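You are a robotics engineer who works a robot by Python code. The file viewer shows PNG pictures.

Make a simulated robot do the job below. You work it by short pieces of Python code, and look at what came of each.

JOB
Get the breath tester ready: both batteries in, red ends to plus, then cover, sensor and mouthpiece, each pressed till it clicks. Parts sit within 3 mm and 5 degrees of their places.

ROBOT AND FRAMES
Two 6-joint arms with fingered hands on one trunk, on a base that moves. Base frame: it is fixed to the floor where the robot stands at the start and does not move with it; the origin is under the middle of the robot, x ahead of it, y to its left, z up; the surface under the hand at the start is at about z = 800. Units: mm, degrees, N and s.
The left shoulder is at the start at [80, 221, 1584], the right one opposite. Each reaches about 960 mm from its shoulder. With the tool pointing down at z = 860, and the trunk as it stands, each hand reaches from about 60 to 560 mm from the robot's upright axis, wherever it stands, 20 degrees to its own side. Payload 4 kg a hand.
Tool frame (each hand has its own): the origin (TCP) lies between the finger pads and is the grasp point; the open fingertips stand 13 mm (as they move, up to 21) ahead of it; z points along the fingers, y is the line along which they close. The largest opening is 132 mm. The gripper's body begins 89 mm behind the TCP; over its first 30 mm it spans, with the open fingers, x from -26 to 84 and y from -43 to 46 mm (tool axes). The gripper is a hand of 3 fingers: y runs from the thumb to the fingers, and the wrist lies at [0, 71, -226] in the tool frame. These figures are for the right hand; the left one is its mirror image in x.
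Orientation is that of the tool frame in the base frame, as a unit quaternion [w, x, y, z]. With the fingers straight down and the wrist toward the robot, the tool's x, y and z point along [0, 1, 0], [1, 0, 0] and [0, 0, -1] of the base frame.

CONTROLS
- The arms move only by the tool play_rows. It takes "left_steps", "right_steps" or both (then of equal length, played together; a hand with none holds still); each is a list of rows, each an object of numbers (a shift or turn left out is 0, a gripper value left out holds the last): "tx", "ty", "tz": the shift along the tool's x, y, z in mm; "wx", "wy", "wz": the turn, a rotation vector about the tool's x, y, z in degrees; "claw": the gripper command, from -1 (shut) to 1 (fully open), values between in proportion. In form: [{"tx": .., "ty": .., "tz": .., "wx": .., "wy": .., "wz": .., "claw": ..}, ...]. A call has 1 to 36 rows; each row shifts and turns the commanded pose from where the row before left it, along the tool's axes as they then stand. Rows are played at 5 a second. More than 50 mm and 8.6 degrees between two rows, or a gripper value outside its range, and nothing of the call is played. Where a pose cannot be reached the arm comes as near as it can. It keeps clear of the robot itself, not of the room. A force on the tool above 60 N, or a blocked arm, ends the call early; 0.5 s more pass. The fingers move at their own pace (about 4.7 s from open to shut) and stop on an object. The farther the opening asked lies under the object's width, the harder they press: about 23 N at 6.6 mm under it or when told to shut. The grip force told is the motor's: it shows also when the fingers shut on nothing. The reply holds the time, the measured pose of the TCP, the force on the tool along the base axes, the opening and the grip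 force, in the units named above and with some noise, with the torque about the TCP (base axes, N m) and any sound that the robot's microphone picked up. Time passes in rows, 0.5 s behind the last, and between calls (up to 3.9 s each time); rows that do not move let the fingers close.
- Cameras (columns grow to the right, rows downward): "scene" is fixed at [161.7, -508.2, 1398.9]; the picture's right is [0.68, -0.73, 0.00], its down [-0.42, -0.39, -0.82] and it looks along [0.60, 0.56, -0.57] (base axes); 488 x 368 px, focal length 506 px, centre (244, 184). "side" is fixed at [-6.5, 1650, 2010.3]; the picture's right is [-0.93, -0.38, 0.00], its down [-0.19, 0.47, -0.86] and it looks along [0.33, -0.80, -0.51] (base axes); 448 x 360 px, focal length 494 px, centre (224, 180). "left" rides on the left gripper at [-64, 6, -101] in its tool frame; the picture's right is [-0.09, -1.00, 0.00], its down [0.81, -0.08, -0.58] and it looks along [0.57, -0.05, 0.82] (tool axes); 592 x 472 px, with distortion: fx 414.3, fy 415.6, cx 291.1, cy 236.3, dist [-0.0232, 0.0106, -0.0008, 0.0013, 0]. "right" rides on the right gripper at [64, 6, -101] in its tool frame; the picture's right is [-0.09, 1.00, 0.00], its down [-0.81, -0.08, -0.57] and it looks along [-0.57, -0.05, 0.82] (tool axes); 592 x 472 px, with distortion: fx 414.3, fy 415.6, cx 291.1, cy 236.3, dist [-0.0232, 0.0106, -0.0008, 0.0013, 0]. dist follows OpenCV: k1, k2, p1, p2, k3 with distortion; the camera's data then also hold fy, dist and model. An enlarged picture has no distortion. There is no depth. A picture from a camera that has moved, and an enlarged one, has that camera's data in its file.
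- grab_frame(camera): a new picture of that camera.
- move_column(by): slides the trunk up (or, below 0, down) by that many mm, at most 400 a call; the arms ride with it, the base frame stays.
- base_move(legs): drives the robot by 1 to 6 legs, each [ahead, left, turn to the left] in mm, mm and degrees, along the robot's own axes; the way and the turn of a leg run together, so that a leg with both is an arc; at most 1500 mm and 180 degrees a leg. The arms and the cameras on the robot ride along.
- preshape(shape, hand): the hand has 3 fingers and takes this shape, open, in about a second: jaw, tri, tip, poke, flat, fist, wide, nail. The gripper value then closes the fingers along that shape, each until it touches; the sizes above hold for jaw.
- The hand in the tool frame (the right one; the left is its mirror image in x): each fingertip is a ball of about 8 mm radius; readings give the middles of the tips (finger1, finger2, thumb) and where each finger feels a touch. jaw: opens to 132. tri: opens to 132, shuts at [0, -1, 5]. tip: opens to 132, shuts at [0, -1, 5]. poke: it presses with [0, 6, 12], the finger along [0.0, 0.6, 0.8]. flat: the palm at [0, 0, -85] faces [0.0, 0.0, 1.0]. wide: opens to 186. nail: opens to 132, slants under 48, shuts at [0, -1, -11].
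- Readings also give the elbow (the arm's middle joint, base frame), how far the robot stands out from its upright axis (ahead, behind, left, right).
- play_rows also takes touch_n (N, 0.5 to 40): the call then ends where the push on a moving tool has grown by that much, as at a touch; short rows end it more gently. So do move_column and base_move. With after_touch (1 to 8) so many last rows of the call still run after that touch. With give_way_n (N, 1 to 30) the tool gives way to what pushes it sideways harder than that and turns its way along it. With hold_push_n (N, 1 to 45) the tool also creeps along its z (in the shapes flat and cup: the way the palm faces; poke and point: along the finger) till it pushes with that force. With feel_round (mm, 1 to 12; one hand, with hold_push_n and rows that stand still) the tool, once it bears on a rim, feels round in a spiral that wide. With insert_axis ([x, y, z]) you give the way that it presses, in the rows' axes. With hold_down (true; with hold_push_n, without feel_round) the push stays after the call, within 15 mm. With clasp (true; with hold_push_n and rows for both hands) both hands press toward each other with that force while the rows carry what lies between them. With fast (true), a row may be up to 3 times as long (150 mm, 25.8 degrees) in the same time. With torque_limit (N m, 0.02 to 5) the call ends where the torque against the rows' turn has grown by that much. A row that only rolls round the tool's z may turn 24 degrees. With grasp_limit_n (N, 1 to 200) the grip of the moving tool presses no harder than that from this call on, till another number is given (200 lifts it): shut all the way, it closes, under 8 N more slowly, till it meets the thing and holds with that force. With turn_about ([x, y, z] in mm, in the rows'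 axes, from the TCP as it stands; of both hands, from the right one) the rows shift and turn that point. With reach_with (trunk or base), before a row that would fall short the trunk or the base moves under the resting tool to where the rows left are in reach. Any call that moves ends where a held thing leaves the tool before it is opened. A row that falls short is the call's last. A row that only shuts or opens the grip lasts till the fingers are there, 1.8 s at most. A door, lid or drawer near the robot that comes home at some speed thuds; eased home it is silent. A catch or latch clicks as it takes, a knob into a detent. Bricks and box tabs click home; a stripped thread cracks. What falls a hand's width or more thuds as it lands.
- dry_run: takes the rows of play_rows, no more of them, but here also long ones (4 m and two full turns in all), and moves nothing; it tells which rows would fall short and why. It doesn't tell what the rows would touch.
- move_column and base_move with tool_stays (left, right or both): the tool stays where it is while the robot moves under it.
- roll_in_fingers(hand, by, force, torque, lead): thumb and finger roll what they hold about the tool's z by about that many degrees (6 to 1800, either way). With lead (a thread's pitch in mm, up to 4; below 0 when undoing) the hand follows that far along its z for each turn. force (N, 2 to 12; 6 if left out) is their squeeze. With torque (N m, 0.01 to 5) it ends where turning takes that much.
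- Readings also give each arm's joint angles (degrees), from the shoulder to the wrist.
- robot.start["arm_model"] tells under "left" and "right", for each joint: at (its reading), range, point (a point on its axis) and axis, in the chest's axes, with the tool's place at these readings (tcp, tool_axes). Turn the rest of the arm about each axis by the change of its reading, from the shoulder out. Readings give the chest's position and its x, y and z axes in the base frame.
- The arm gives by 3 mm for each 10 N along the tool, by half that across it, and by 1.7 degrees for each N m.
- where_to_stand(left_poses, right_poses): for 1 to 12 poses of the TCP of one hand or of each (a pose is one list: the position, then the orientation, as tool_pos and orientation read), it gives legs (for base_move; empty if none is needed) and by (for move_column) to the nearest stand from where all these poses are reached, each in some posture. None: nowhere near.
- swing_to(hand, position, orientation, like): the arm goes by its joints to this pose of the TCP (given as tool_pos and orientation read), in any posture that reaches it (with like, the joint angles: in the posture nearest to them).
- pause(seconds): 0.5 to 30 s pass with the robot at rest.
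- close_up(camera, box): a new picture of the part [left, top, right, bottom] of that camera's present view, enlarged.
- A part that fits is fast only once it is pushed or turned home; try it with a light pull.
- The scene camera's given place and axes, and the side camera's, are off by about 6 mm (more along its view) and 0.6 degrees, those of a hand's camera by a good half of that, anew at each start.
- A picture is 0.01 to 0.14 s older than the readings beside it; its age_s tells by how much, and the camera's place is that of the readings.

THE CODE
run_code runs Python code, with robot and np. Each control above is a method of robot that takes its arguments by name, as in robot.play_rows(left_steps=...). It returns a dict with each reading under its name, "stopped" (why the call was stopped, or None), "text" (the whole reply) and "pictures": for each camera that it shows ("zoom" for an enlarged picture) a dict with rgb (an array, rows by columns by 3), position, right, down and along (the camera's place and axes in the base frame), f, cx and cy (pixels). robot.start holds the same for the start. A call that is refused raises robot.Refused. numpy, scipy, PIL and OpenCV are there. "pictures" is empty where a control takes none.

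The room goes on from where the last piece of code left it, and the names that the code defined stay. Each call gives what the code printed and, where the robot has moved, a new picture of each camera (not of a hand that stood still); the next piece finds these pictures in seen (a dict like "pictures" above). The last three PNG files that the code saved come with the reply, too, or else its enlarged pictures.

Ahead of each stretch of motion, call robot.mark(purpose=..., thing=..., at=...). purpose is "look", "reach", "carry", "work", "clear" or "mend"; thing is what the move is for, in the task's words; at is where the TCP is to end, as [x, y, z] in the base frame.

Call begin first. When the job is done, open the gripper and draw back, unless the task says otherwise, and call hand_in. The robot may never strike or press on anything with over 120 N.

Request:
begin()

```text
The code runs in /workdir/runs/start0.
time: 0.0
left_tool_pos: [631.4, 257.2, 984.6]
left_orientation: [0.0, 0.707, 0.708, -0.001]
left_wrist_force: [0.1, 0.5, 0.3]
left_torque: [-0.01, 0.01, 0.0]
left_gripper_width: 131.9
left_grasp_force: 0.1
left_shape: jaw
left_fingertips: [[-12.2, 73.4, 4.1], [12.1, 73.5, 5.0], [0.7, -75.5, 3.7]]
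left_joint angles: [3.3, 54.3, 0.0, 10.1, -2.2, -104.1, -3.1]
left_elbow: [406.1, 241.3, 1393.8]
right_tool_pos: [611.4, -299.2, 985.4]
right_orientation: [-0.001, 0.706, 0.708, -0.001]
right_wrist_force: [-0.1, -0.8, 0.7]
right_torque: [0.02, -0.01, -0.01]
right_gripper_width: 131.8
right_grasp_force: 0.1
right_shape: jaw
right_fingertips: [[11.6, 74.6, 5.5], [-12.1, 74.1, 4.7], [-0.3, -74.9, 3.7]]
right_joint angles: [7.5, 42.0, 0.0, 34.5, -5.3, -116.1, -8.1]
right_elbow: [357.5, -256.2, 1329.8]
trunk travel left (down, up): [-836.0, 4.0]
robot x, y, heading: [2.0, 2.0, -0.2]
stands out: [759.0, 290.0, 297.0, 344.0]
chest position: [5.7, 0.2, 1582.9]
chest axes: [[1.0, 0.0, -0.0038], [0.0, 1.0, 0.0001], [0.0038, -0.0001, 1.0]]
at 0 s; pictures: scene, right, left, side
```

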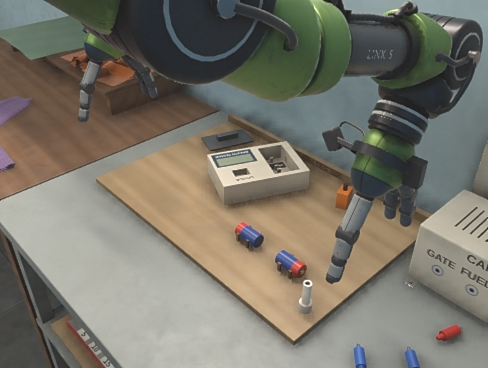

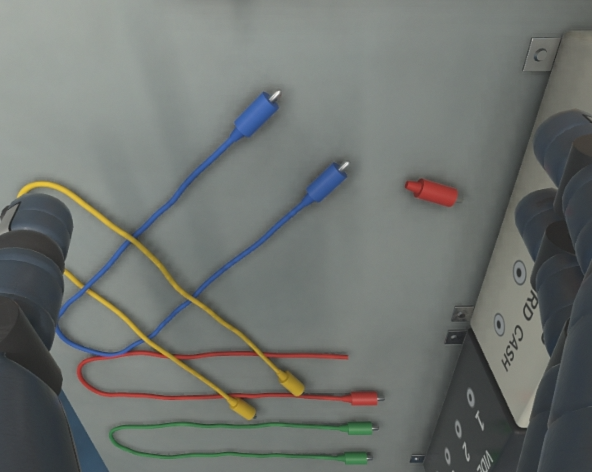

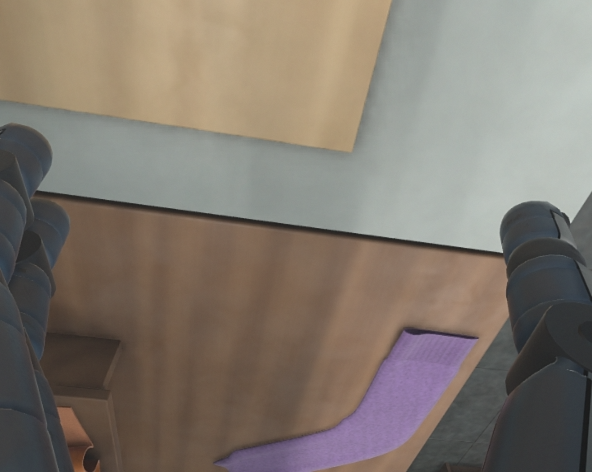

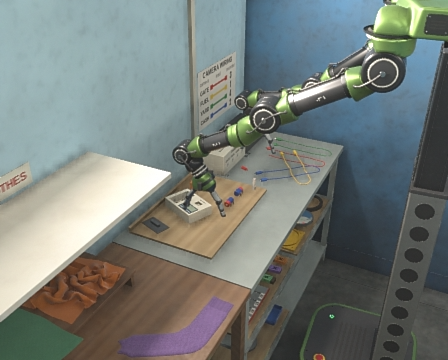

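```python
print(robot.start.keys())
print(robot.start['arm_model'])
for k,v in robot.start['pictures'].items():
    print(k,{a:b for a,b in v.items() if a!='rgb'})
z1=robot.close_up(camera='scene',box=[195,120,325,218])
z2=robot.close_up(camera='scene',box=[220,205,340,325])
z3=robot.close_up(camera='scene',box=[310,160,390,220])
print(z1['text']); print({a:b for a,b in z1['pictures']['zoom'].items() if a!='rgb'}, z1['pictures']['zoom']['rgb'].shape)
```

```text
dict_keys(['stopped', 'text', 'time', 'left_tool_pos', 'left_orientation', 'left_wrist_force', 'left_torque', 'left_gripper_width', 'left_grasp_force', 'left_shape', 'left_fingertips', 'left_joint angles', 'left_elbow', 'right_tool_pos', 'right_orientation', 'right_wrist_force', 'right_torque', 'right_gripper_width', 'right_grasp_force', 'right_shape', 'right_fingertips', 'right_joint angles', 'right_elbow', 'trunk travel left (down, up)', 'robot x, y, heading', 'stands out', 'chest position', 'chest axes', 'pictures', 'arm_model'])
{'left': {'at': [3.32, 54.33, 0.0, 10.07, -2.19, -104.07, -3.09], 'range': [[-107.0, 107.0], [-66.0, 124.0], [0.0, 0.0], [2.0, 147.0], [-164.0, 164.0], [-115.0, 115.0], [-172.0, 172.0]], 'point': [[73.5, 221.0, 104.0], [73.9, 221.0, 0.4], [165.4, 226.3, -64.8], [400.8, 239.9, -186.2], [483.3, 244.7, -267.4], [693.1, 256.8, -367.1], [648.5, 256.8, -421.1]], 'axis': [[-0.0038, 0.0001, 1.0], [0.058, -0.9983, 0.0003], [0.0, 0.0, 0.0], [0.058, -0.9983, 0.0003], [-0.9019, -0.0522, 0.4287], [0.0415, -0.9985, -0.0342], [0.6363, 0.0, 0.7714]], 'slides': [False, False, False, False, False, False, False], 'tcp': [624.3, 256.8, -593.3], 'tool_axes': [[0.0, 1.0, 0.0], [1.0, 0.0, 0.0084], [0.0084, 0.0, -1.0]]}, 'right': {'at': [7.51, 42.03, 0.0, 34.53, -5.35, -116.08, -8.13], 'range': [[-107.0, 107.0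], [-66.0, 124.0], [0.0, 0.0], [2.0, 147.0], [-164.0, 164.0], [-115.0, 115.0], [-172.0, 172.0]], 'point': [[73.5, -220.6, 104.1], [73.9, -220.7, 0.5], [148.9, -230.5, -82.8], [351.7, -257.2, -251.6], [448.8, -269.9, -313.6], [673.2, -299.5, -366.8], [628.6, -299.5, -420.7]], 'axis': [[0.0038, -0.0001, -1.0], [-0.1307, -0.9914, -0.0004], [0.0, 0.0, 0.0], [-0.1307, -0.9914, -0.0004], [0.9652, -0.1271, -0.2287], [-0.109, -0.9899, 0.0903], [-0.6379, 0.0, -0.7701]], 'slides': [False, False, False, False, False, False, False], 'tcp': [604.0, -299.5, -592.8], 'tool_axes': [[0.0001, 1.0, -0.0001], [1.0, -0.0001, 0.0063], [0.0063, -0.0001, -1.0]]}}
scene {'position': array([ 161.7, -508.2, 1398.9]), 'right': array([ 0.6835, -0.73  ,  0.    ]), 'down': array([-0.4157, -0.3892, -0.8221]), 'along': array([ 0.6001,  0.5619, -0.5694]), 'f': 505.5, 'cx': 244.0, 'cy': 184.0, 'age_s': 0.062}
right {'position': array([ 617.6, -235.1, 1086.8]), 'right': array([ 0.9956, -0.0938, -0.0015]), 'down': array([-0.0759, -0.8154,  0.5738]), 'along': array([-0.055 , -0.5712, -0.819 ]), 'f': 414.3, 'cx': 291.1, 'cy': 236.3, 'fy': 415.6, 'dist': array([-0.0232,  0.0106, -0.0008,  0.0013,  0.    ]), 'model': 'radial', 'age_s': 0.047}
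left {'position': array([ 639.4,  192.8, 1086.7]), 'right': array([-9.956e-01, -9.370e-02, -5.000e-04]), 'down': array([-0.077 ,  0.8151,  0.5741]), 'along': array([-0.0533,  0.5716, -0.8188]), 'f': 414.3, 'cx': 291.1, 'cy': 236.3, 'fy': 415.6, 'dist': array([-0.0232,  0.0106, -0.0008,  0.0013,  0.    ]), 'model': 'radial', 'age_s': 0.032}
side {'position': array([  -6.5, 1650. , 2010.3]), 'right': array([-0.9259, -0.3777,  0.    ]), 'down': array([-0.1916,  0.4698, -0.8617]), 'along': array([ 0.3255, -0.7979, -0.5074]), 'f': 494.5, 'cx': 224.0, 'cy': 180.0, 'age_s': 0.064}
3.75 times; it has an f, cx and cy of its own
{'position': array([ 161.7, -508.2, 1398.9]), 'right': array([ 0.6835, -0.73  ,  0.    ]), 'down': array([-0.4157, -0.3892, -0.8221]), 'along': array([ 0.6001,  0.5619, -0.5694]), 'f': 1897.7, 'cx': 183.9, 'cy': 240.3, 'age_s': 0.062} (368, 488, 3)
at 0 s; pictures: 002_zoom.png, 003_zoom.png, 004_zoom.png
```

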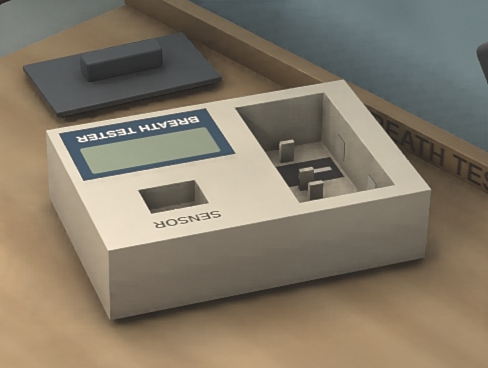

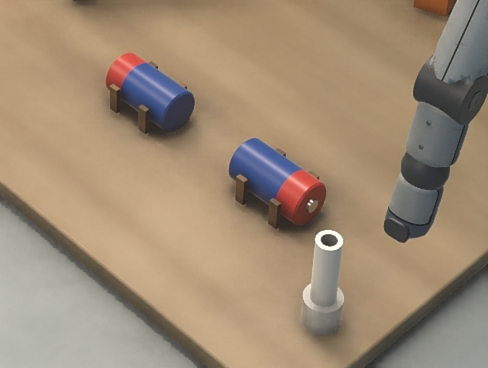

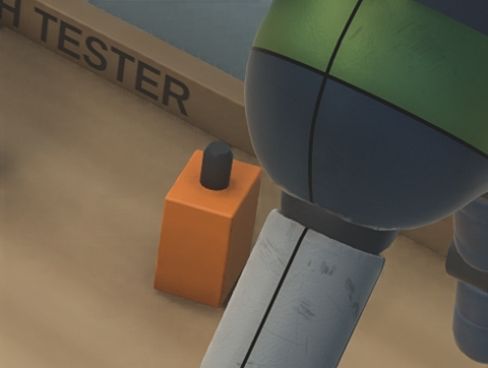

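```python
from PIL import Image
import cv2
def save(p,name,s=2):
    im=Image.fromarray(p['rgb'] if isinstance(p,dict) else p)
    im=im.resize((int(im.width*s),int(im.height*s)),Image.LANCZOS); im.save(name)
def zoom(cam,box):
    return robot.close_up(camera=cam,box=box)['pictures']['zoom']
s1=zoom('side',[150,175,230,240]); save(s1,'a.png')
s2=zoom('side',[200,160,275,220]); save(s2,'b.png')
s3=zoom('side',[120,160,280,280]); save(s3,'c.png')
```

```text
at 0 s; pictures: a.png, b.png, c.png
```

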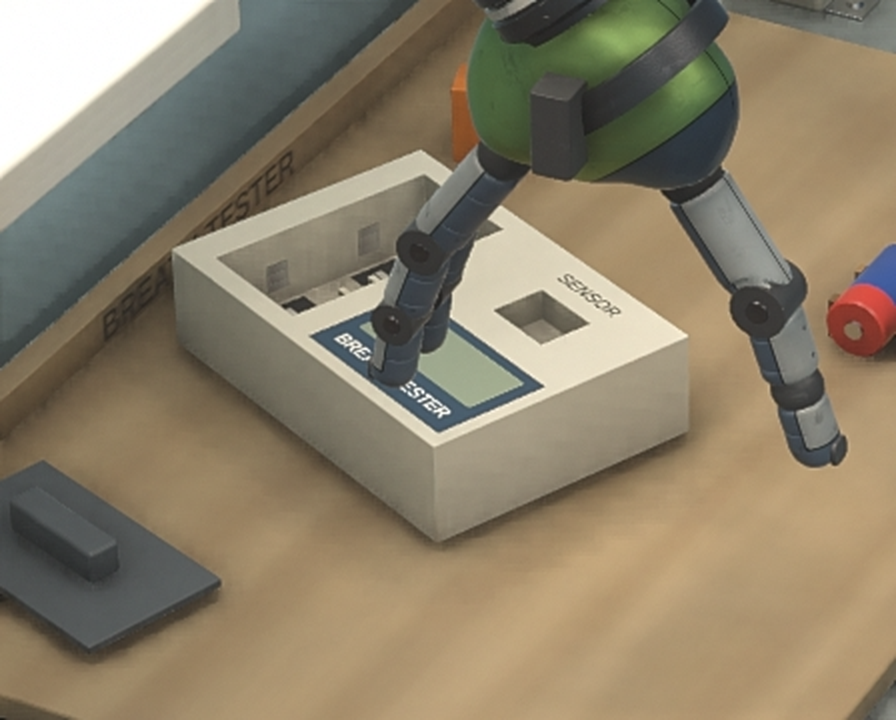

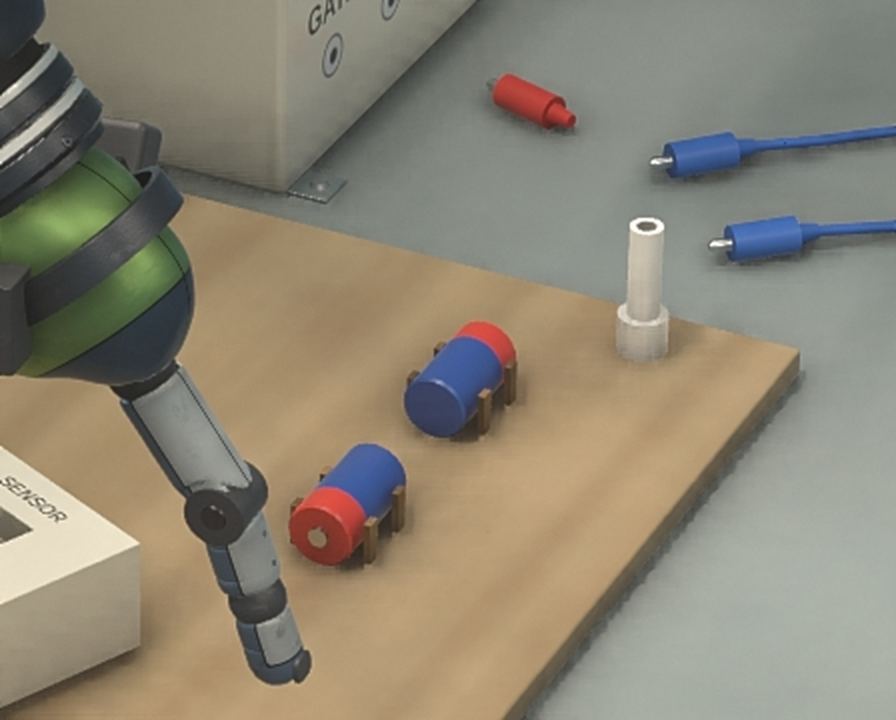

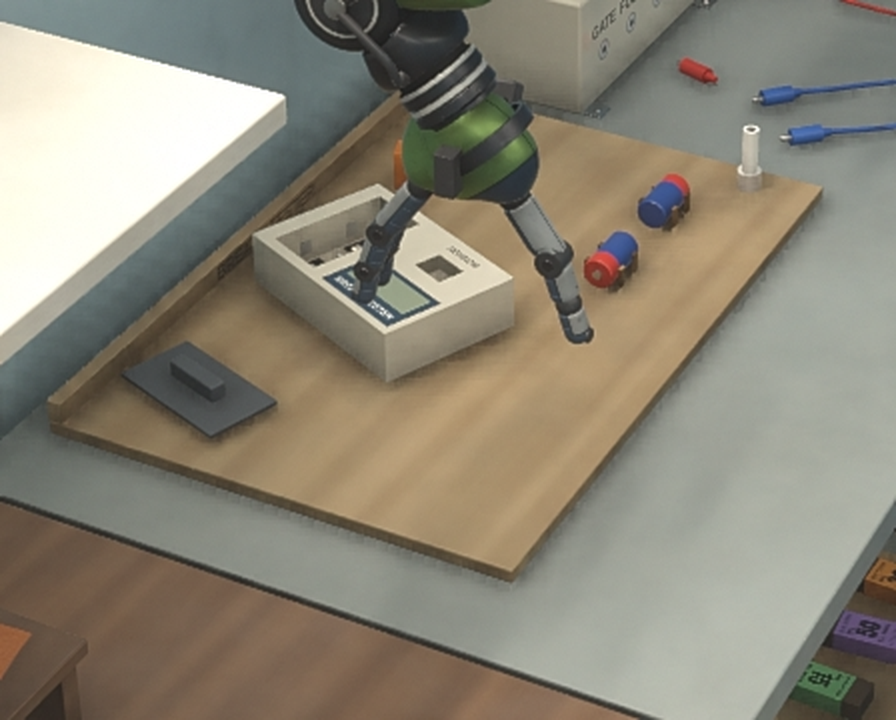

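```python
from scipy.spatial.transform import Rotation as Rot
np.set_printoptions(precision=1,suppress=True)
def ray(p,u,v):
    if 'dist' in p and p.get('dist') is not None:
        K=np.array([[p['f'],0,p['cx']],[0,p.get('fy',p['f']),p['cy']],[0,0,1]])
        x,y=cv2.undistortPoints(np.array([[[u,v]]],float),K,np.array(p['dist'],float))[0,0]
    else:
        x=(u-p['cx'])/p['f']; y=(v-p['cy'])/p.get('fy',p['f'])
    d=x*np.array(p['right'])+y*np.array(p['down'])+np.array(p['along'])
    return np.array(p['position'],float),d/np.linalg.norm(d)
def onz(p,u,v,z):
    o,d=ray(p,u,v); return o+d*(z-o[2])/d[2]
def tri(*obs):
    A=np.zeros((3,3));b=np.zeros(3);rs=[]
    for p,u,v in obs:
        o,d=ray(p,u,v);M=np.eye(3)-np.outer(d,d);A+=M;b+=M@o;rs.append((o,M))
    X=np.linalg.solve(A,b)
    return X,[round(float(np.linalg.norm(M@(X-o))),1) for o,M in rs]
def proj(p,X):
    d=np.array(X,float)-p['position']; x=d@p['right']/(d@p['along']); y=d@p['down']/(d@p['along'])
    if p.get('dist') is not None:
        k1,k2,p1,p2,k3=p['dist']; r2=x*x+y*y; k=1+k1*r2+k2*r2*r2
        x,y=x*k+2*p1*x*y+p2*(r2+2*x*x), y*k+p1*(r2+2*y*y)+2*p2*x*y
    return np.array([p['cx']+p['f']*x,p['cy']+p.get('fy',p['f'])*y])
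Z1=z1['pictures']['zoom'];Z2=z2['pictures']['zoom'];Z3=z3['pictures']['zoom']
pts={
'top_FL(near-left)':((Z1,47,130),(s1,437/2,445/2)),
'top_near':((Z1,108,250),(s1,688/2,335/2)),
'top_right':((Z1,431,190),(s1,420/2,150/2)),
'top_far':((Z1,345,80),(s1,173/2,249/2)),
'bot_near':((Z1,112,319),(s1,689/2,430/2)),
'sens1':((Z1,139,189),(s1,543/2,345/2)),
'sens2':((Z1,151,214),(s1,589/2,322/2)),
'sens3':((Z1,209,204),(s1,542/2,289/2)),
'sens4':((Z1,194,180),(s1,495/2,311/2)),
'bay_far':((Z1,324,93),(s1,218/2,258/2)),
'bay_right':((Z1,395,185),(s1,425/2,174/2)),
'bay_near':((Z1,301,203),(s1,502/2,229/2)),
'cov_near':((Z1,57,112),(s1,220/2,580/2)),
'cov_left':((Z1,23,66),(s1,90/2,646/2)),
'cov_right':((Z1,222,77),(s1,44/2,461/2)),
'mouth_top':((Z2,329,240),(s2,646/2,226/2)),
'red plug':((robot.start['pictures']['scene'],437,338),(s2,573/2,122/2),(robot.start['pictures']['right'],406,185)),
}
for k,v in pts.items(): print(k,*tri(*v))
print('batA +',onz(s2,317/2,538/2,828),'batB +',onz(Z2,313,206,828))
print(tri((Z2,150,92),(s2,347/2,503/2)),tri((Z2,278,182),(s2,460/2,380/2)))
print('board corner',tri((robot.start['pictures']['scene'],295,340),(s3,822/2,187/2)),tri((robot.start['pictures']['scene'],96,179),(s3,514/2,572/2)))
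```

```text
top_FL(near-left) [758.9 153.7 857. ] [0.1, 0.1]
top_near [702.4  49.7 855.9] [0.4, 0.4]
top_right [856.9 -34.5 855.4] [0.2, 0.2]
top_far [913.8  69.9 856.3] [0.1, 0.1]
bot_near [703.1  49.4 812. ] [0.1, 0.1]
sens1 [751.5  76.5 856.1] [0.4, 0.4]
sens2 [740.6  56.4 856. ] [0.7, 0.7]
sens3 [767.8  41.2 855.6] [0.4, 0.4]
sens4 [778.4  61.9 855.8] [0.0, 0.0]
bay_far [894.3  69.3 856.4] [0.1, 0.1]
bay_right [847.  -18.3 855.8] [0.0, 0.0]
bay_near [800.9   7.1 855.4] [0.2, 0.2]
cov_near [820.8 212.4 817.8] [0.2, 0.2]
cov_left [844.6 267.4 818.4] [0.5, 0.5]
cov_right [919.1 168.9 817.5] [0.0, 0.0]
mouth_top [ 606.5 -218.8  861.5] [0.1, 0.1]
red plug [ 693.9 -389.9  802.6] [1.9, 3.4, 4.4]
batA + [661.4 -16.2 828. ] batB + [ 647.6 -180.2  828. ]
(array([663.4, -51.7, 820.8]), [0.5, 0.5]) (array([ 656.5, -150.5,  819.4]), [0.0, 0.0])
board corner (array([ 550.9, -242.9,  805.5]), [0.5, 0.5]) (array([588.2, 313.6, 807.4]), [0.5, 0.5])
at 0 s; pictures: none, as the robot has not moved
```

```python
def zavg(cam,box,n=6):
    ps=[zoom(cam,box) for i in range(n)]
    p=dict(ps[-1]); p['rgb']=np.mean([q['rgb'].astype(float) for q in ps],0).round().astype(np.uint8)
    for k in ('position','right','down','along'): p[k]=np.mean([q[k] for q in ps],0)
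    return p
b1=zavg('scene',[252,138,308,180]); save(b1,'a.png')
b2=zavg('side',[165,186,200,214]); save(b2,'b.png')
b3=zavg('scene',[196,120,260,168]); save(b3,'c.png')
```

```text
at 0 s; pictures: a.png, b.png, c.png
```

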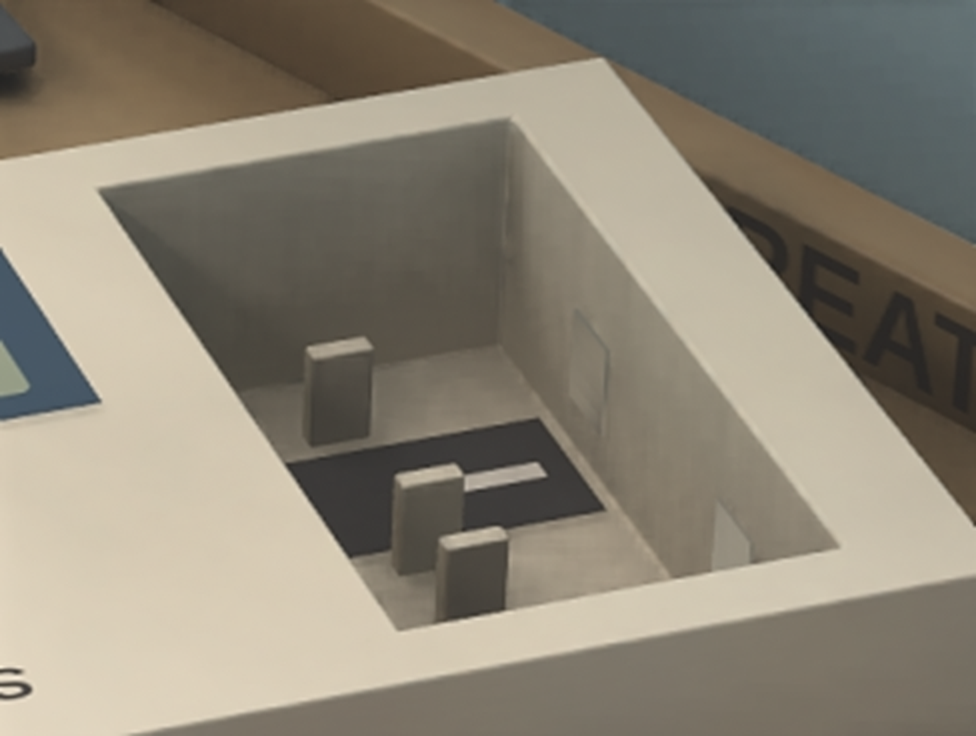

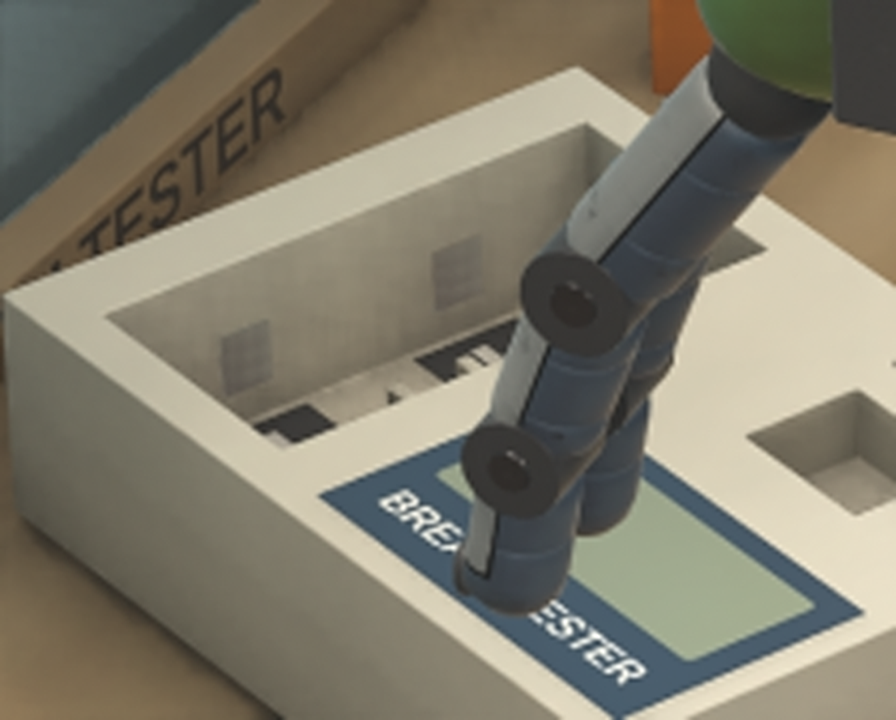

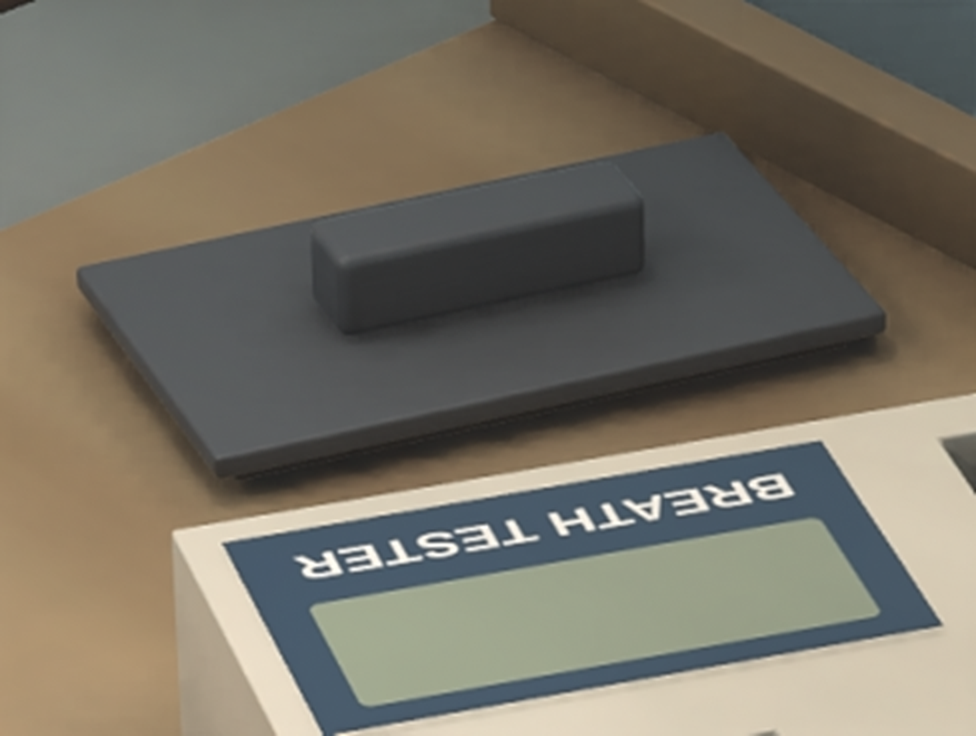

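```python
S=robot.start['pictures']['scene'];SD=robot.start['pictures']['side']
def P2(p,u,v,s=2): return (p,(u+0.5)/s-0.5,(v+0.5)/s-0.5)
zt=856.0
cs=[onz(*P2(b1,*q),zt) for q in [(97,188),(511,118),(840,547),(399,631)]]
print(np.array(cs)); bc=np.mean(cs,0); print('bay c',bc)
for i in range(4):
    d=cs[(i+1)%4]-cs[i]; print(np.linalg.norm(d),np.degrees(np.arctan2(d[1],d[0])))
th=np.radians(-28.5);U=np.array([np.cos(th),np.sin(th),0]);V=np.array([-np.sin(th),np.cos(th),0]);Zv=np.array([0,0,1.])
def onplane(p,u,v,P0,n):
    o,d=ray(p,u,v); return o+d*((P0-o)@n)/(d@n)
def loc(X): return np.array([(X-bc)@U,(X-bc)@V,X[2]])
w=cs[1]
print('floor corner',loc(onplane(*P2(b1,499,346),w,U)))
for q in [(577,309),(607,347),(603,436),(570,392),(720,502),(750,541)]: print('contact',loc(onplane(*P2(b1,*q),w,U)))
zf=onplane(*P2(b1,499,346),w,U)[2]
for q in [(540,418),(606,511),(311,446),(370,436),(400,575),(540,463),(547,476)]: print('floor',loc(onz(*P2(b1,*q),zf)))
c1=onz(*P2(b1,311,446),zf); 
print('cliptop',loc(onplane(*P2(b1,313,360),c1,V)),loc(onplane(*P2(b1,372,349),c1,V)))
zc=onplane(*P2(b1,313,360),c1,V)[2]
for q in [(306,348),(313,360),(395,475),(403,487),(439,539),(447,551)]: print('cliptop',loc(onz(*P2(b1,*q),zc)))
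# cover
cc=[onz(*P2(b3,*q),818) for q in [(77,268),(722,132),(886,313),(217,463)]]
print(np.array(cc),np.mean(cc,0))
for i in range(4):
    d=cc[(i+1)%4]-cc[i]; print(np.linalg.norm(d),np.degrees(np.arctan2(d[1],d[0])))
h=[onz(*P2(b3,*q),818) for q in [(314,300),(346,336),(645,270)]]; print(np.array(h))
n=np.cross(h[2]-h[1],Zv); print(onplane(*P2(b3,344,262),h[1],n),onplane(*P2(b3,644,196),h[1],n))
e1=zavg('side',[0,100,260,310],2); save(e1,'a.png')
e2=zavg('side',[200,150,448,360],2); save(e2,'b.png')
e3=zavg('scene',[180,60,420,240],2); save(e3,'c.png')
```

```text
[[848.4  95.9 856. ]
 [895.3  70.2 856. ]
 [846.7 -18.3 856. ]
 [799.6   7.  856. ]]
bay c [847.5  38.7 856. ]
53.51089807598965 -28.727620202753634
100.91134266805662 -118.781091091647
53.51082452833567 151.81534755325643
101.41843193505058 61.2205752407432
floor corner [ 27.   50.8 823.2]
contact [ 27.   27.5 842.1]
contact [ 27.   18.  842.2]
contact [ 27.   17.7 829.8]
contact [ 27.   28.3 829.8]
contact [ 27.  -16.7 841.4]
contact [ 27.  -25.6 841.4]
floor [ 25.5  33.6 823.2]
floor [ 25.2  11.6 823.2]
floor [ -3.4  36.5 823.2]
floor [  4.3  36.3 823.2]
floor [ -3.5   6.3 823.2]
floor [ 21.7  24.1 823.2]
floor [ 21.4  21.1 823.2]
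cliptop [ -3.5  36.5 835.5] [  4.2  36.5 835.6]
cliptop [ -3.3  39.3 835.5]
cliptop [ -3.5  36.5 835.5]
cliptop [ -3.4   9.2 835.5]
cliptop [ -3.5   6.4 835.5]
cliptop [ -3.6  -5.4 835.5]
cliptop [ -3.6  -8.1 835.5]
[[844.6 268.3 818. ]
 [943.5 226.1 818. ]
 [918.8 168.9 818. ]
 [819.1 210.8 818. ]] [881.5 218.5 818. ]
107.52641469775095 -23.119424187380492
62.28853899957989 -113.36406387452122
108.11107630732613 157.18046474233444
62.85956286529853 66.10657301263927
[[862.4 234.8 818. ]
 [858.1 223.5 818. ]
 [903.4 204.6 818. ]]
[858.2 223.5 830.7] [903.3 204.6 830.8]
at 0 s; pictures: a.png, b.png, c.png
```

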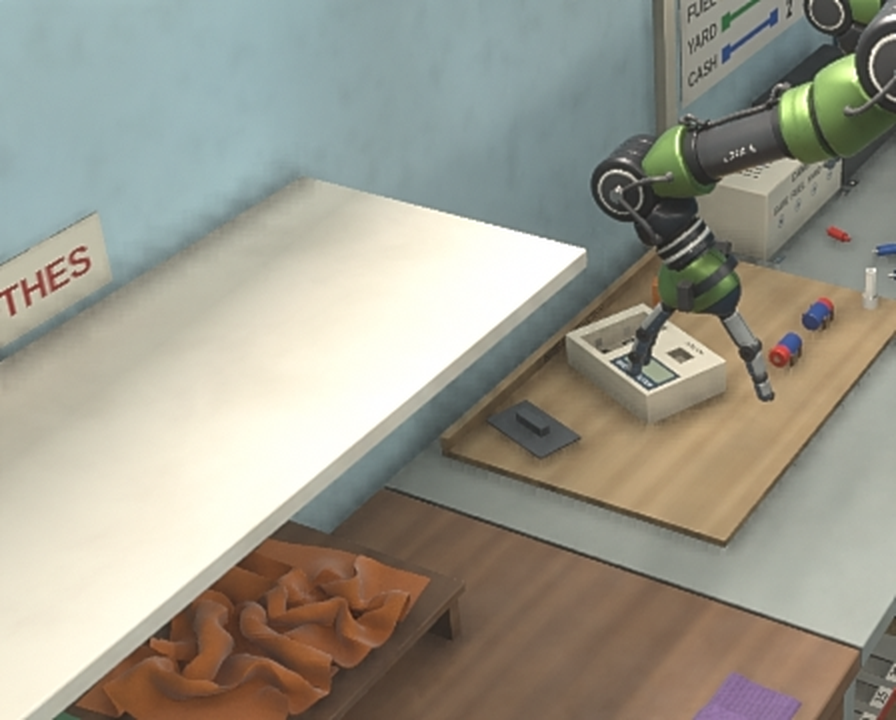

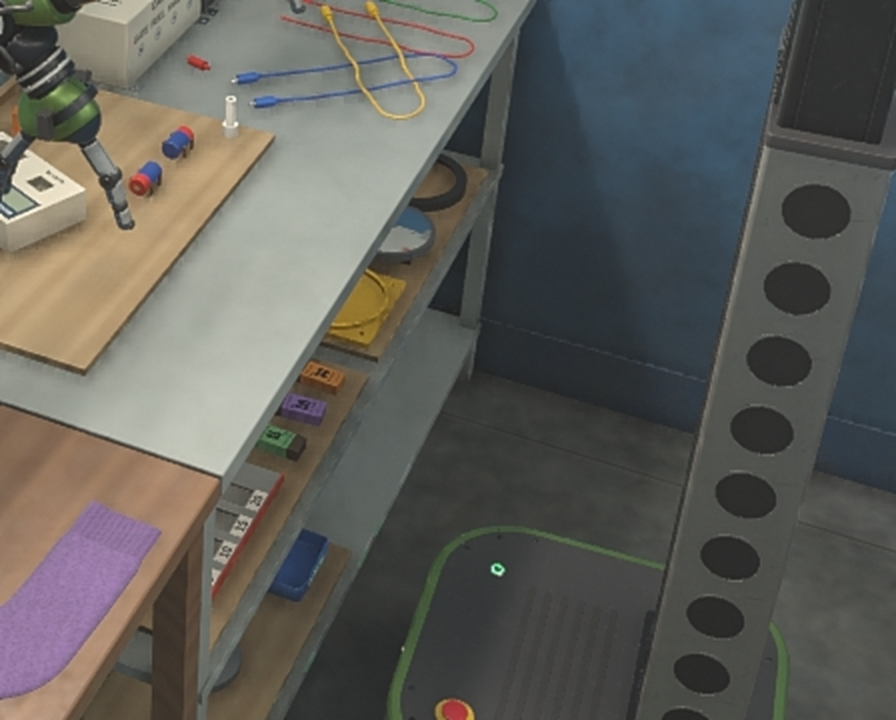

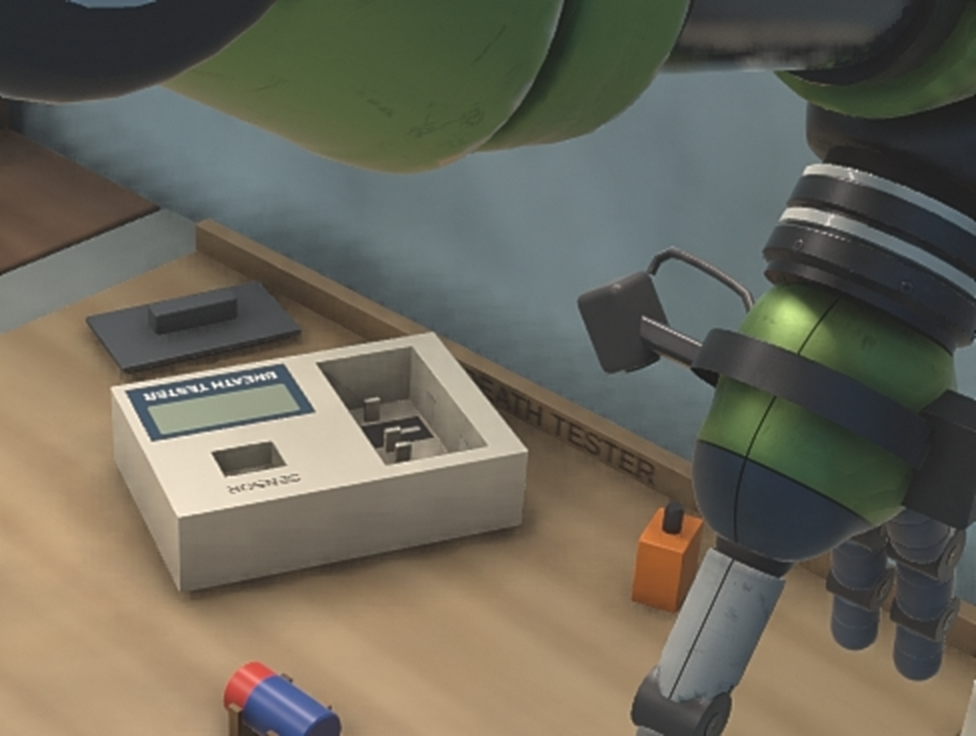

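```python
wc,e=tri(P2(e1,386,488),P2(e3,158,209)); print('table back corner',wc,e)
print('table front',onz(*P2(e1,862,645),797),onz(*P2(e2,530,0),797))
print('rail',tri(P2(e1,443,440),P2(e3,208,219)))
sw=onplane(*P2(e1,312,179),wc,np.array([1,0,0.])); print('shelf at wall',sw,'front',onz(*P2(e1,586,250),sw[2]),onz(*P2(e1,30,715),sw[2]), onz(*P2(e1,0,370),sw[2]))
print('post', onplane(*P2(e1,665,130),wc,np.array([1,0,0.])))
print('box',onz(*P2(e1,763,261),797),onz(S,411,278,797),onz(*P2(e1,840,190),797))
bb=onz(S,411,278,797); print(onplane(S,421,224,bb,np.array([1,0,0.])))
print('base front',onz(*P2(e2,400,650),250),onz(*P2(e2,400,650),150))
g1=zavg('scene',[222,212,282,257]); save(g1,'a.png')
g2=zavg('scene',[258,240,362,318]); save(g2,'b.png')
g3=zavg('side',[218,172,266,210]); save(g3,'c.png')
```

```text
table back corner [996.8 364.6 798.8] [0.5, 0.5]
table front [399.2 400.9 797. ] [ 308. -793.  797.]
rail (array([964.8, 289.1, 827.5]), [1.7, 1.7])
shelf at wall [ 996.8  411.8 1224.3] front [ 673.2  436.4 1224.3] [ 723.4 1100.2 1224.3] [1032.   801.1 1224.3]
post [ 996.8 -402.4  917.6]
box [ 793.7 -290.7  797. ] [ 785.5 -301.2  797. ] [ 767.  -537.7  797. ]
[ 785.5 -295.1  908.2]
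base front [252.4  65.3 250. ] [267.1 -24.7 150. ]
at 0 s; pictures: a.png, b.png, c.png
```

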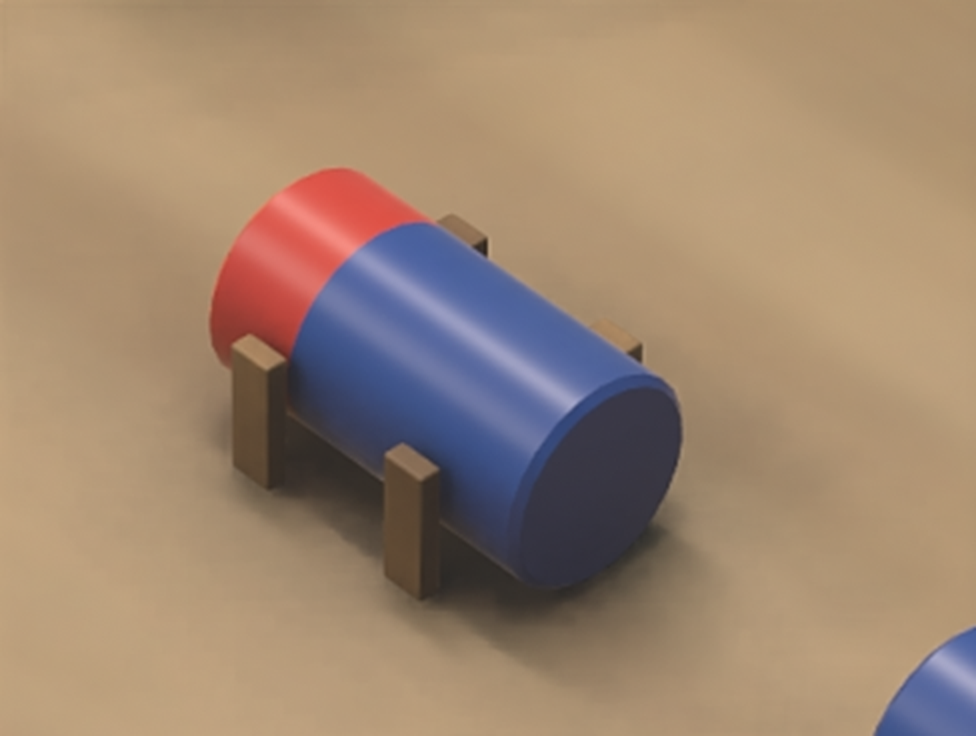

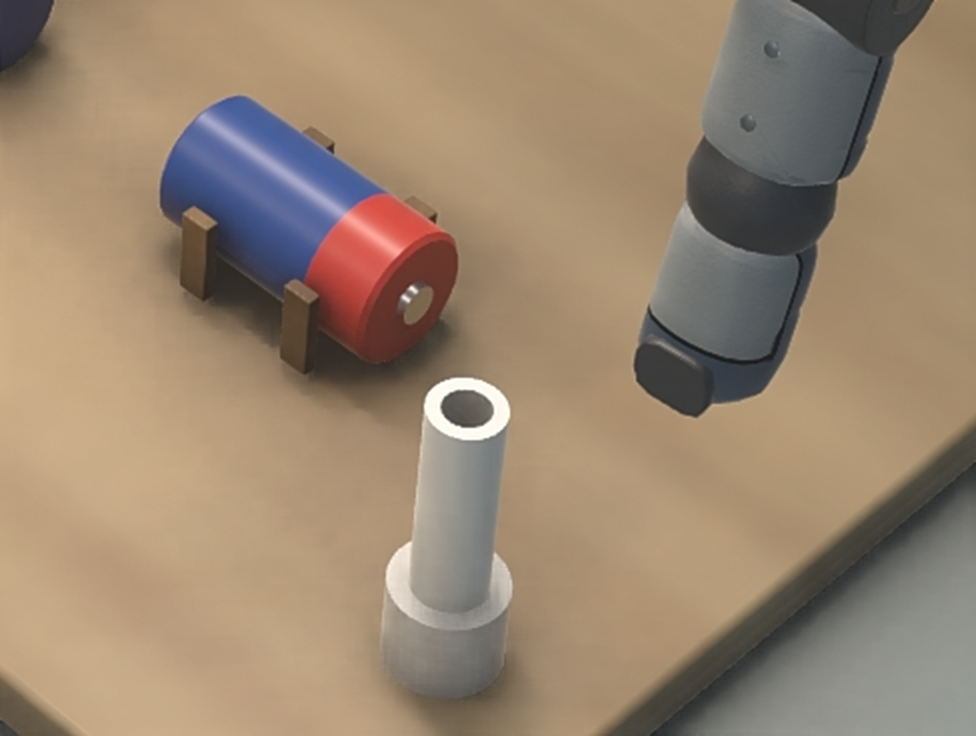

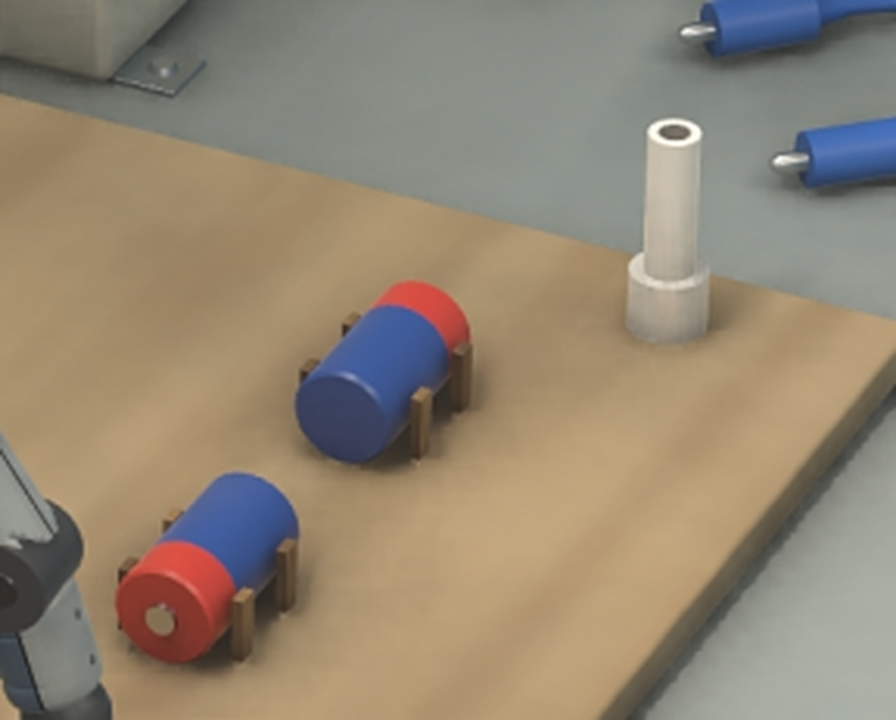

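```python
for n,a,b in [('A post1 top',P2(g1,259,353),P2(g3,244,594)),('A post2 top',P2(g1,412,462),P2(g3,288,544)),
 ('A post3 top',P2(g1,462,231),P2(g3,130,564)),('A post4 top',P2(g1,616,337),P2(g3,175,515)),
 ('B post1',P2(g2,199,219),P2(g3,422,394)),('B post2',P2(g2,301,292),P2(g3,462,348)),('B post3',P2(g2,317,138),P2(g3,311,366)),('B post4',P2(g2,420,208),P2(g3,353,320)),
 ('mouth',P2(g2,467,408),P2(g3,674,132))]:
    print(n,*tri(a,b))
pa=tri(P2(g1,412,462),P2(g3,288,544))[0]
t=onz(*P2(g1,424,481),pa[2]); print('post base',onplane(*P2(g1,421,599),t,np.array([0.7,0.7,0])))
from scipy.optimize import least_squares
from scipy.spatial import ConvexHull
def batmask(p):
    h=cv2.cvtColor(p['rgb'],cv2.COLOR_RGB2HSV).astype(int); r=p['rgb'].astype(int)
    m=((r[...,2]-r[...,0])>6)&(h[...,0]>100)&(h[...,0]<150)&(h[...,1]>35)|(((h[...,0]<7)|(h[...,0]>150))&(h[...,1]>60))
    return cv2.morphologyEx(m.astype(np.uint8),cv2.MORPH_CLOSE,np.ones((3,3)))
def cylpts(c,a,R,L,tilt=0):
    ax=np.array([np.cos(a)*np.cos(tilt),np.sin(a)*np.cos(tilt),np.sin(tilt)]);n=np.array([-np.sin(a),np.cos(a),0]);m=np.cross(ax,n);t=np.linspace(0,2*np.pi,48,endpoint=False)
    ring=np.outer(np.cos(t),n)+np.outer(np.sin(t),m)
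    return np.vstack([c+s*ax*(L/2-d)+ring*(R-1+d) for s in(-1,1) for d in (0,1)])
def projs(p,Xs):
    d=np.asarray(Xs,float)-p['position']; x=d@p['right']/(d@p['along']); y=d@p['down']/(d@p['along'])
    if p.get('dist') is not None:
        k1,k2,p1,p2,k3=p['dist']; r2=x*x+y*y; k=1+k1*r2+k2*r2*r2
        x,y=x*k+2*p1*x*y+p2*(r2+2*x*x), y*k+p1*(r2+2*y*y)+2*p2*x*y
    return np.c_[p['cx']+p['f']*x,p['cy']+p.get('fy',p['f'])*y]
def contour_at(p,m,X):
    cs_,_=cv2.findContours(m,cv2.RETR_EXTERNAL,cv2.CHAIN_APPROX_NONE); q=proj(p,X)
    c=max(cs_,key=lambda c:cv2.pointPolygonTest(c,(float(q[0]),float(q[1])),True))[:,0].astype(float)
    H=ConvexHull(c); d=(c@H.equations[:,:2].T+H.equations[:,2]).max(1)
    return c[d>-1.0]
def fitbat(ps,c0,a0):
    C=[contour_at(p,batmask(p),c0) for p in ps]
    def res(x):
        out=[]
        for p,c in zip(ps,C):
            H=ConvexHull(projs(p,cylpts(x[:3],x[3],x[4],x[5])))
            out.append((c@H.equations[:,:2].T+H.equations[:,2]).max(1)+0.5)
        return np.concatenate(out)
    r=least_squares(res,[*c0,a0,13,48],loss='soft_l1',x_scale=[1,1,1,.03,1,1])
    return r.x[:3],np.degrees(r.x[3]),r.x[4:],np.abs(r.fun).mean()
print('A',fitbat([g1,g3],[663,-52,822],np.radians(86)))
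print('B',fitbat([g2,g3],[656,-150,822],np.radians(86)))
g4=zavg('scene',[316,172,376,217]); save(g4,'a.png')
```

```text
A post1 top [648.6 -37.8 825. ] [0.2, 0.2]
A post2 top [646.9 -61.8 824.9] [0.2, 0.2]
A post3 top [678.4 -39.9 824.9] [0.0, 0.0]
A post4 top [676.7 -64.  824.8] [0.0, 0.0]
B post1 [ 641.5 -137.5  824.3] [0.2, 0.2]
B post2 [ 640.  -161.4  824. ] [0.2, 0.2]
B post3 [ 671.3 -139.6  824.3] [0.1, 0.1]
B post4 [ 669.7 -163.8  824.1] [0.1, 0.1]
mouth [ 606.5 -218.8  861.6] [0.1, 0.1]
post base [645.1 -64.7 808.4]
A (array([663.1, -51.4, 820.8]), np.float64(85.57400264333366), array([12.7, 48.7]), np.float64(0.6432351039275517))
B (array([ 656.3, -149.9,  820.4]), np.float64(85.5567560464218), array([12.7, 48.5]), np.float64(0.48324719849922254))
at 0 s; pictures: a.png
```

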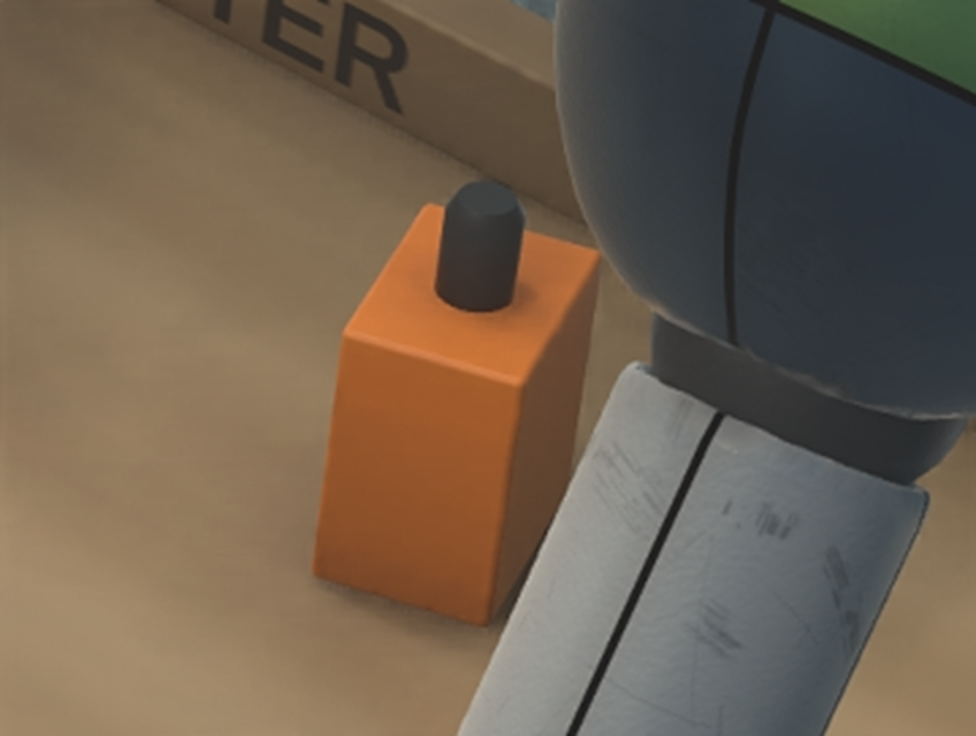

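```python
zb=808.0
sb=[onz(*P2(g4,*q),zb) for q in [(314,575),(488,627)]]; n=np.cross(sb[1]-sb[0],Zv)
st=[onplane(*P2(g4,*q),sb[0],n) for q in [(343,334),(521,387)]]; print(sb,st)
zs=st[0][2]; sc=[onz(*P2(g4,*q),zs) for q in [(343,334),(521,387),(601,251),(428,203)]]; print(np.array(sc),np.mean(sc,0))
for i in range(4):
    d=sc[(i+1)%4]-sc[i]; print(np.linalg.norm(d),np.degrees(np.arctan2(d[1],d[0])))
print('nipple top',onplane(*P2(g4,486,197),np.mean(sc,0),n))
def Rd(yaw,ty=0,tx=0):
    a=np.radians(yaw); y=np.array([np.cos(a),np.sin(a),0]); z=np.array([0,0,-1.]); x=np.cross(y,z)
    return np.c_[x,y,z]@Rot.from_euler('YX',[ty,tx],degrees=True).as_matrix()
def q_of(R):
    q=Rot.from_matrix(R).as_quat(); return [float(q[3]),*map(float,q[:3])]
def R_of(q): return Rot.from_quat([*q[1:],q[0]]).as_matrix()
def pose(p,R): return [*map(float,p),*q_of(R)]
far=bc+V*22.5;near=bc-V*22.5; far[2]=near[2]=846
for nm,kw in [('R -119',dict(right_poses=[pose([663,-51,830],Rd(-4.4)),pose(far,Rd(-118.7)),pose(near,Rd(-118.7))])),
  ('R 61',dict(right_poses=[pose([663,-51,830],Rd(-4.4)),pose(far,Rd(61.3)),pose(near,Rd(61.3))])),
  ('L 61',dict(left_poses=[pose([663,-51,830],Rd(-4.4)),pose(far,Rd(61.3)),pose(near,Rd(61.3))])),
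  ('L cover',dict(left_poses=[pose([881,218,830],Rd(67)),pose([847,39,872],Rd(151.3))])),
  ('L cover2',dict(left_poses=[pose([881,218,830],Rd(-113)),pose([847,39,872],Rd(151.3))])),
  ('R cover2',dict(right_poses=[pose([881,218,830],Rd(-113)),pose([847,39,872],Rd(151.3))])),
  ]:
    print(nm,robot.where_to_stand(**kw)['text'])
e4=zavg('side',[230,220,448,360],3); save(e4,'a.png')
e5=zavg('scene',[0,190,200,368],3); save(e5,'b.png')
e6=zavg('side',[150,0,448,240],3); save(e6,'c.png')
```

```text
[array([ 847.3, -107. ,  808. ]), array([ 852.9, -127.7,  808. ])] [array([ 847.2, -106.7,  843. ]), array([ 852.9, -127.5,  842.7])]
[[ 847.2 -106.7  843. ]
 [ 852.5 -127.6  843. ]
 [ 881.9 -119.3  843. ]
 [ 876.3  -98.8  843. ]] [ 864.5 -113.1  843. ]
21.5701561154726 -75.84913197919127
30.587522420252455 15.860364396448512
21.219723719378408 105.28483139136128
30.159128848899627 -164.78919020036798
nipple top [ 864.5 -113.   856.6]
R -119 legs: None
by: None
R 61 legs: None
by: None
L 61 legs: None
by: None
L cover legs: None
by: None
L cover2 legs: [[75.0, 150.0, 0.0], [0.0, 0.0, -60.0]]
by: -400.0
R cover2 legs: [[75.0, 150.0, 0.0], [0.0, 0.0, 60.0]]
by: -400.0
at 0 s; pictures: scene, side, a.png, b.png, c.png
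```

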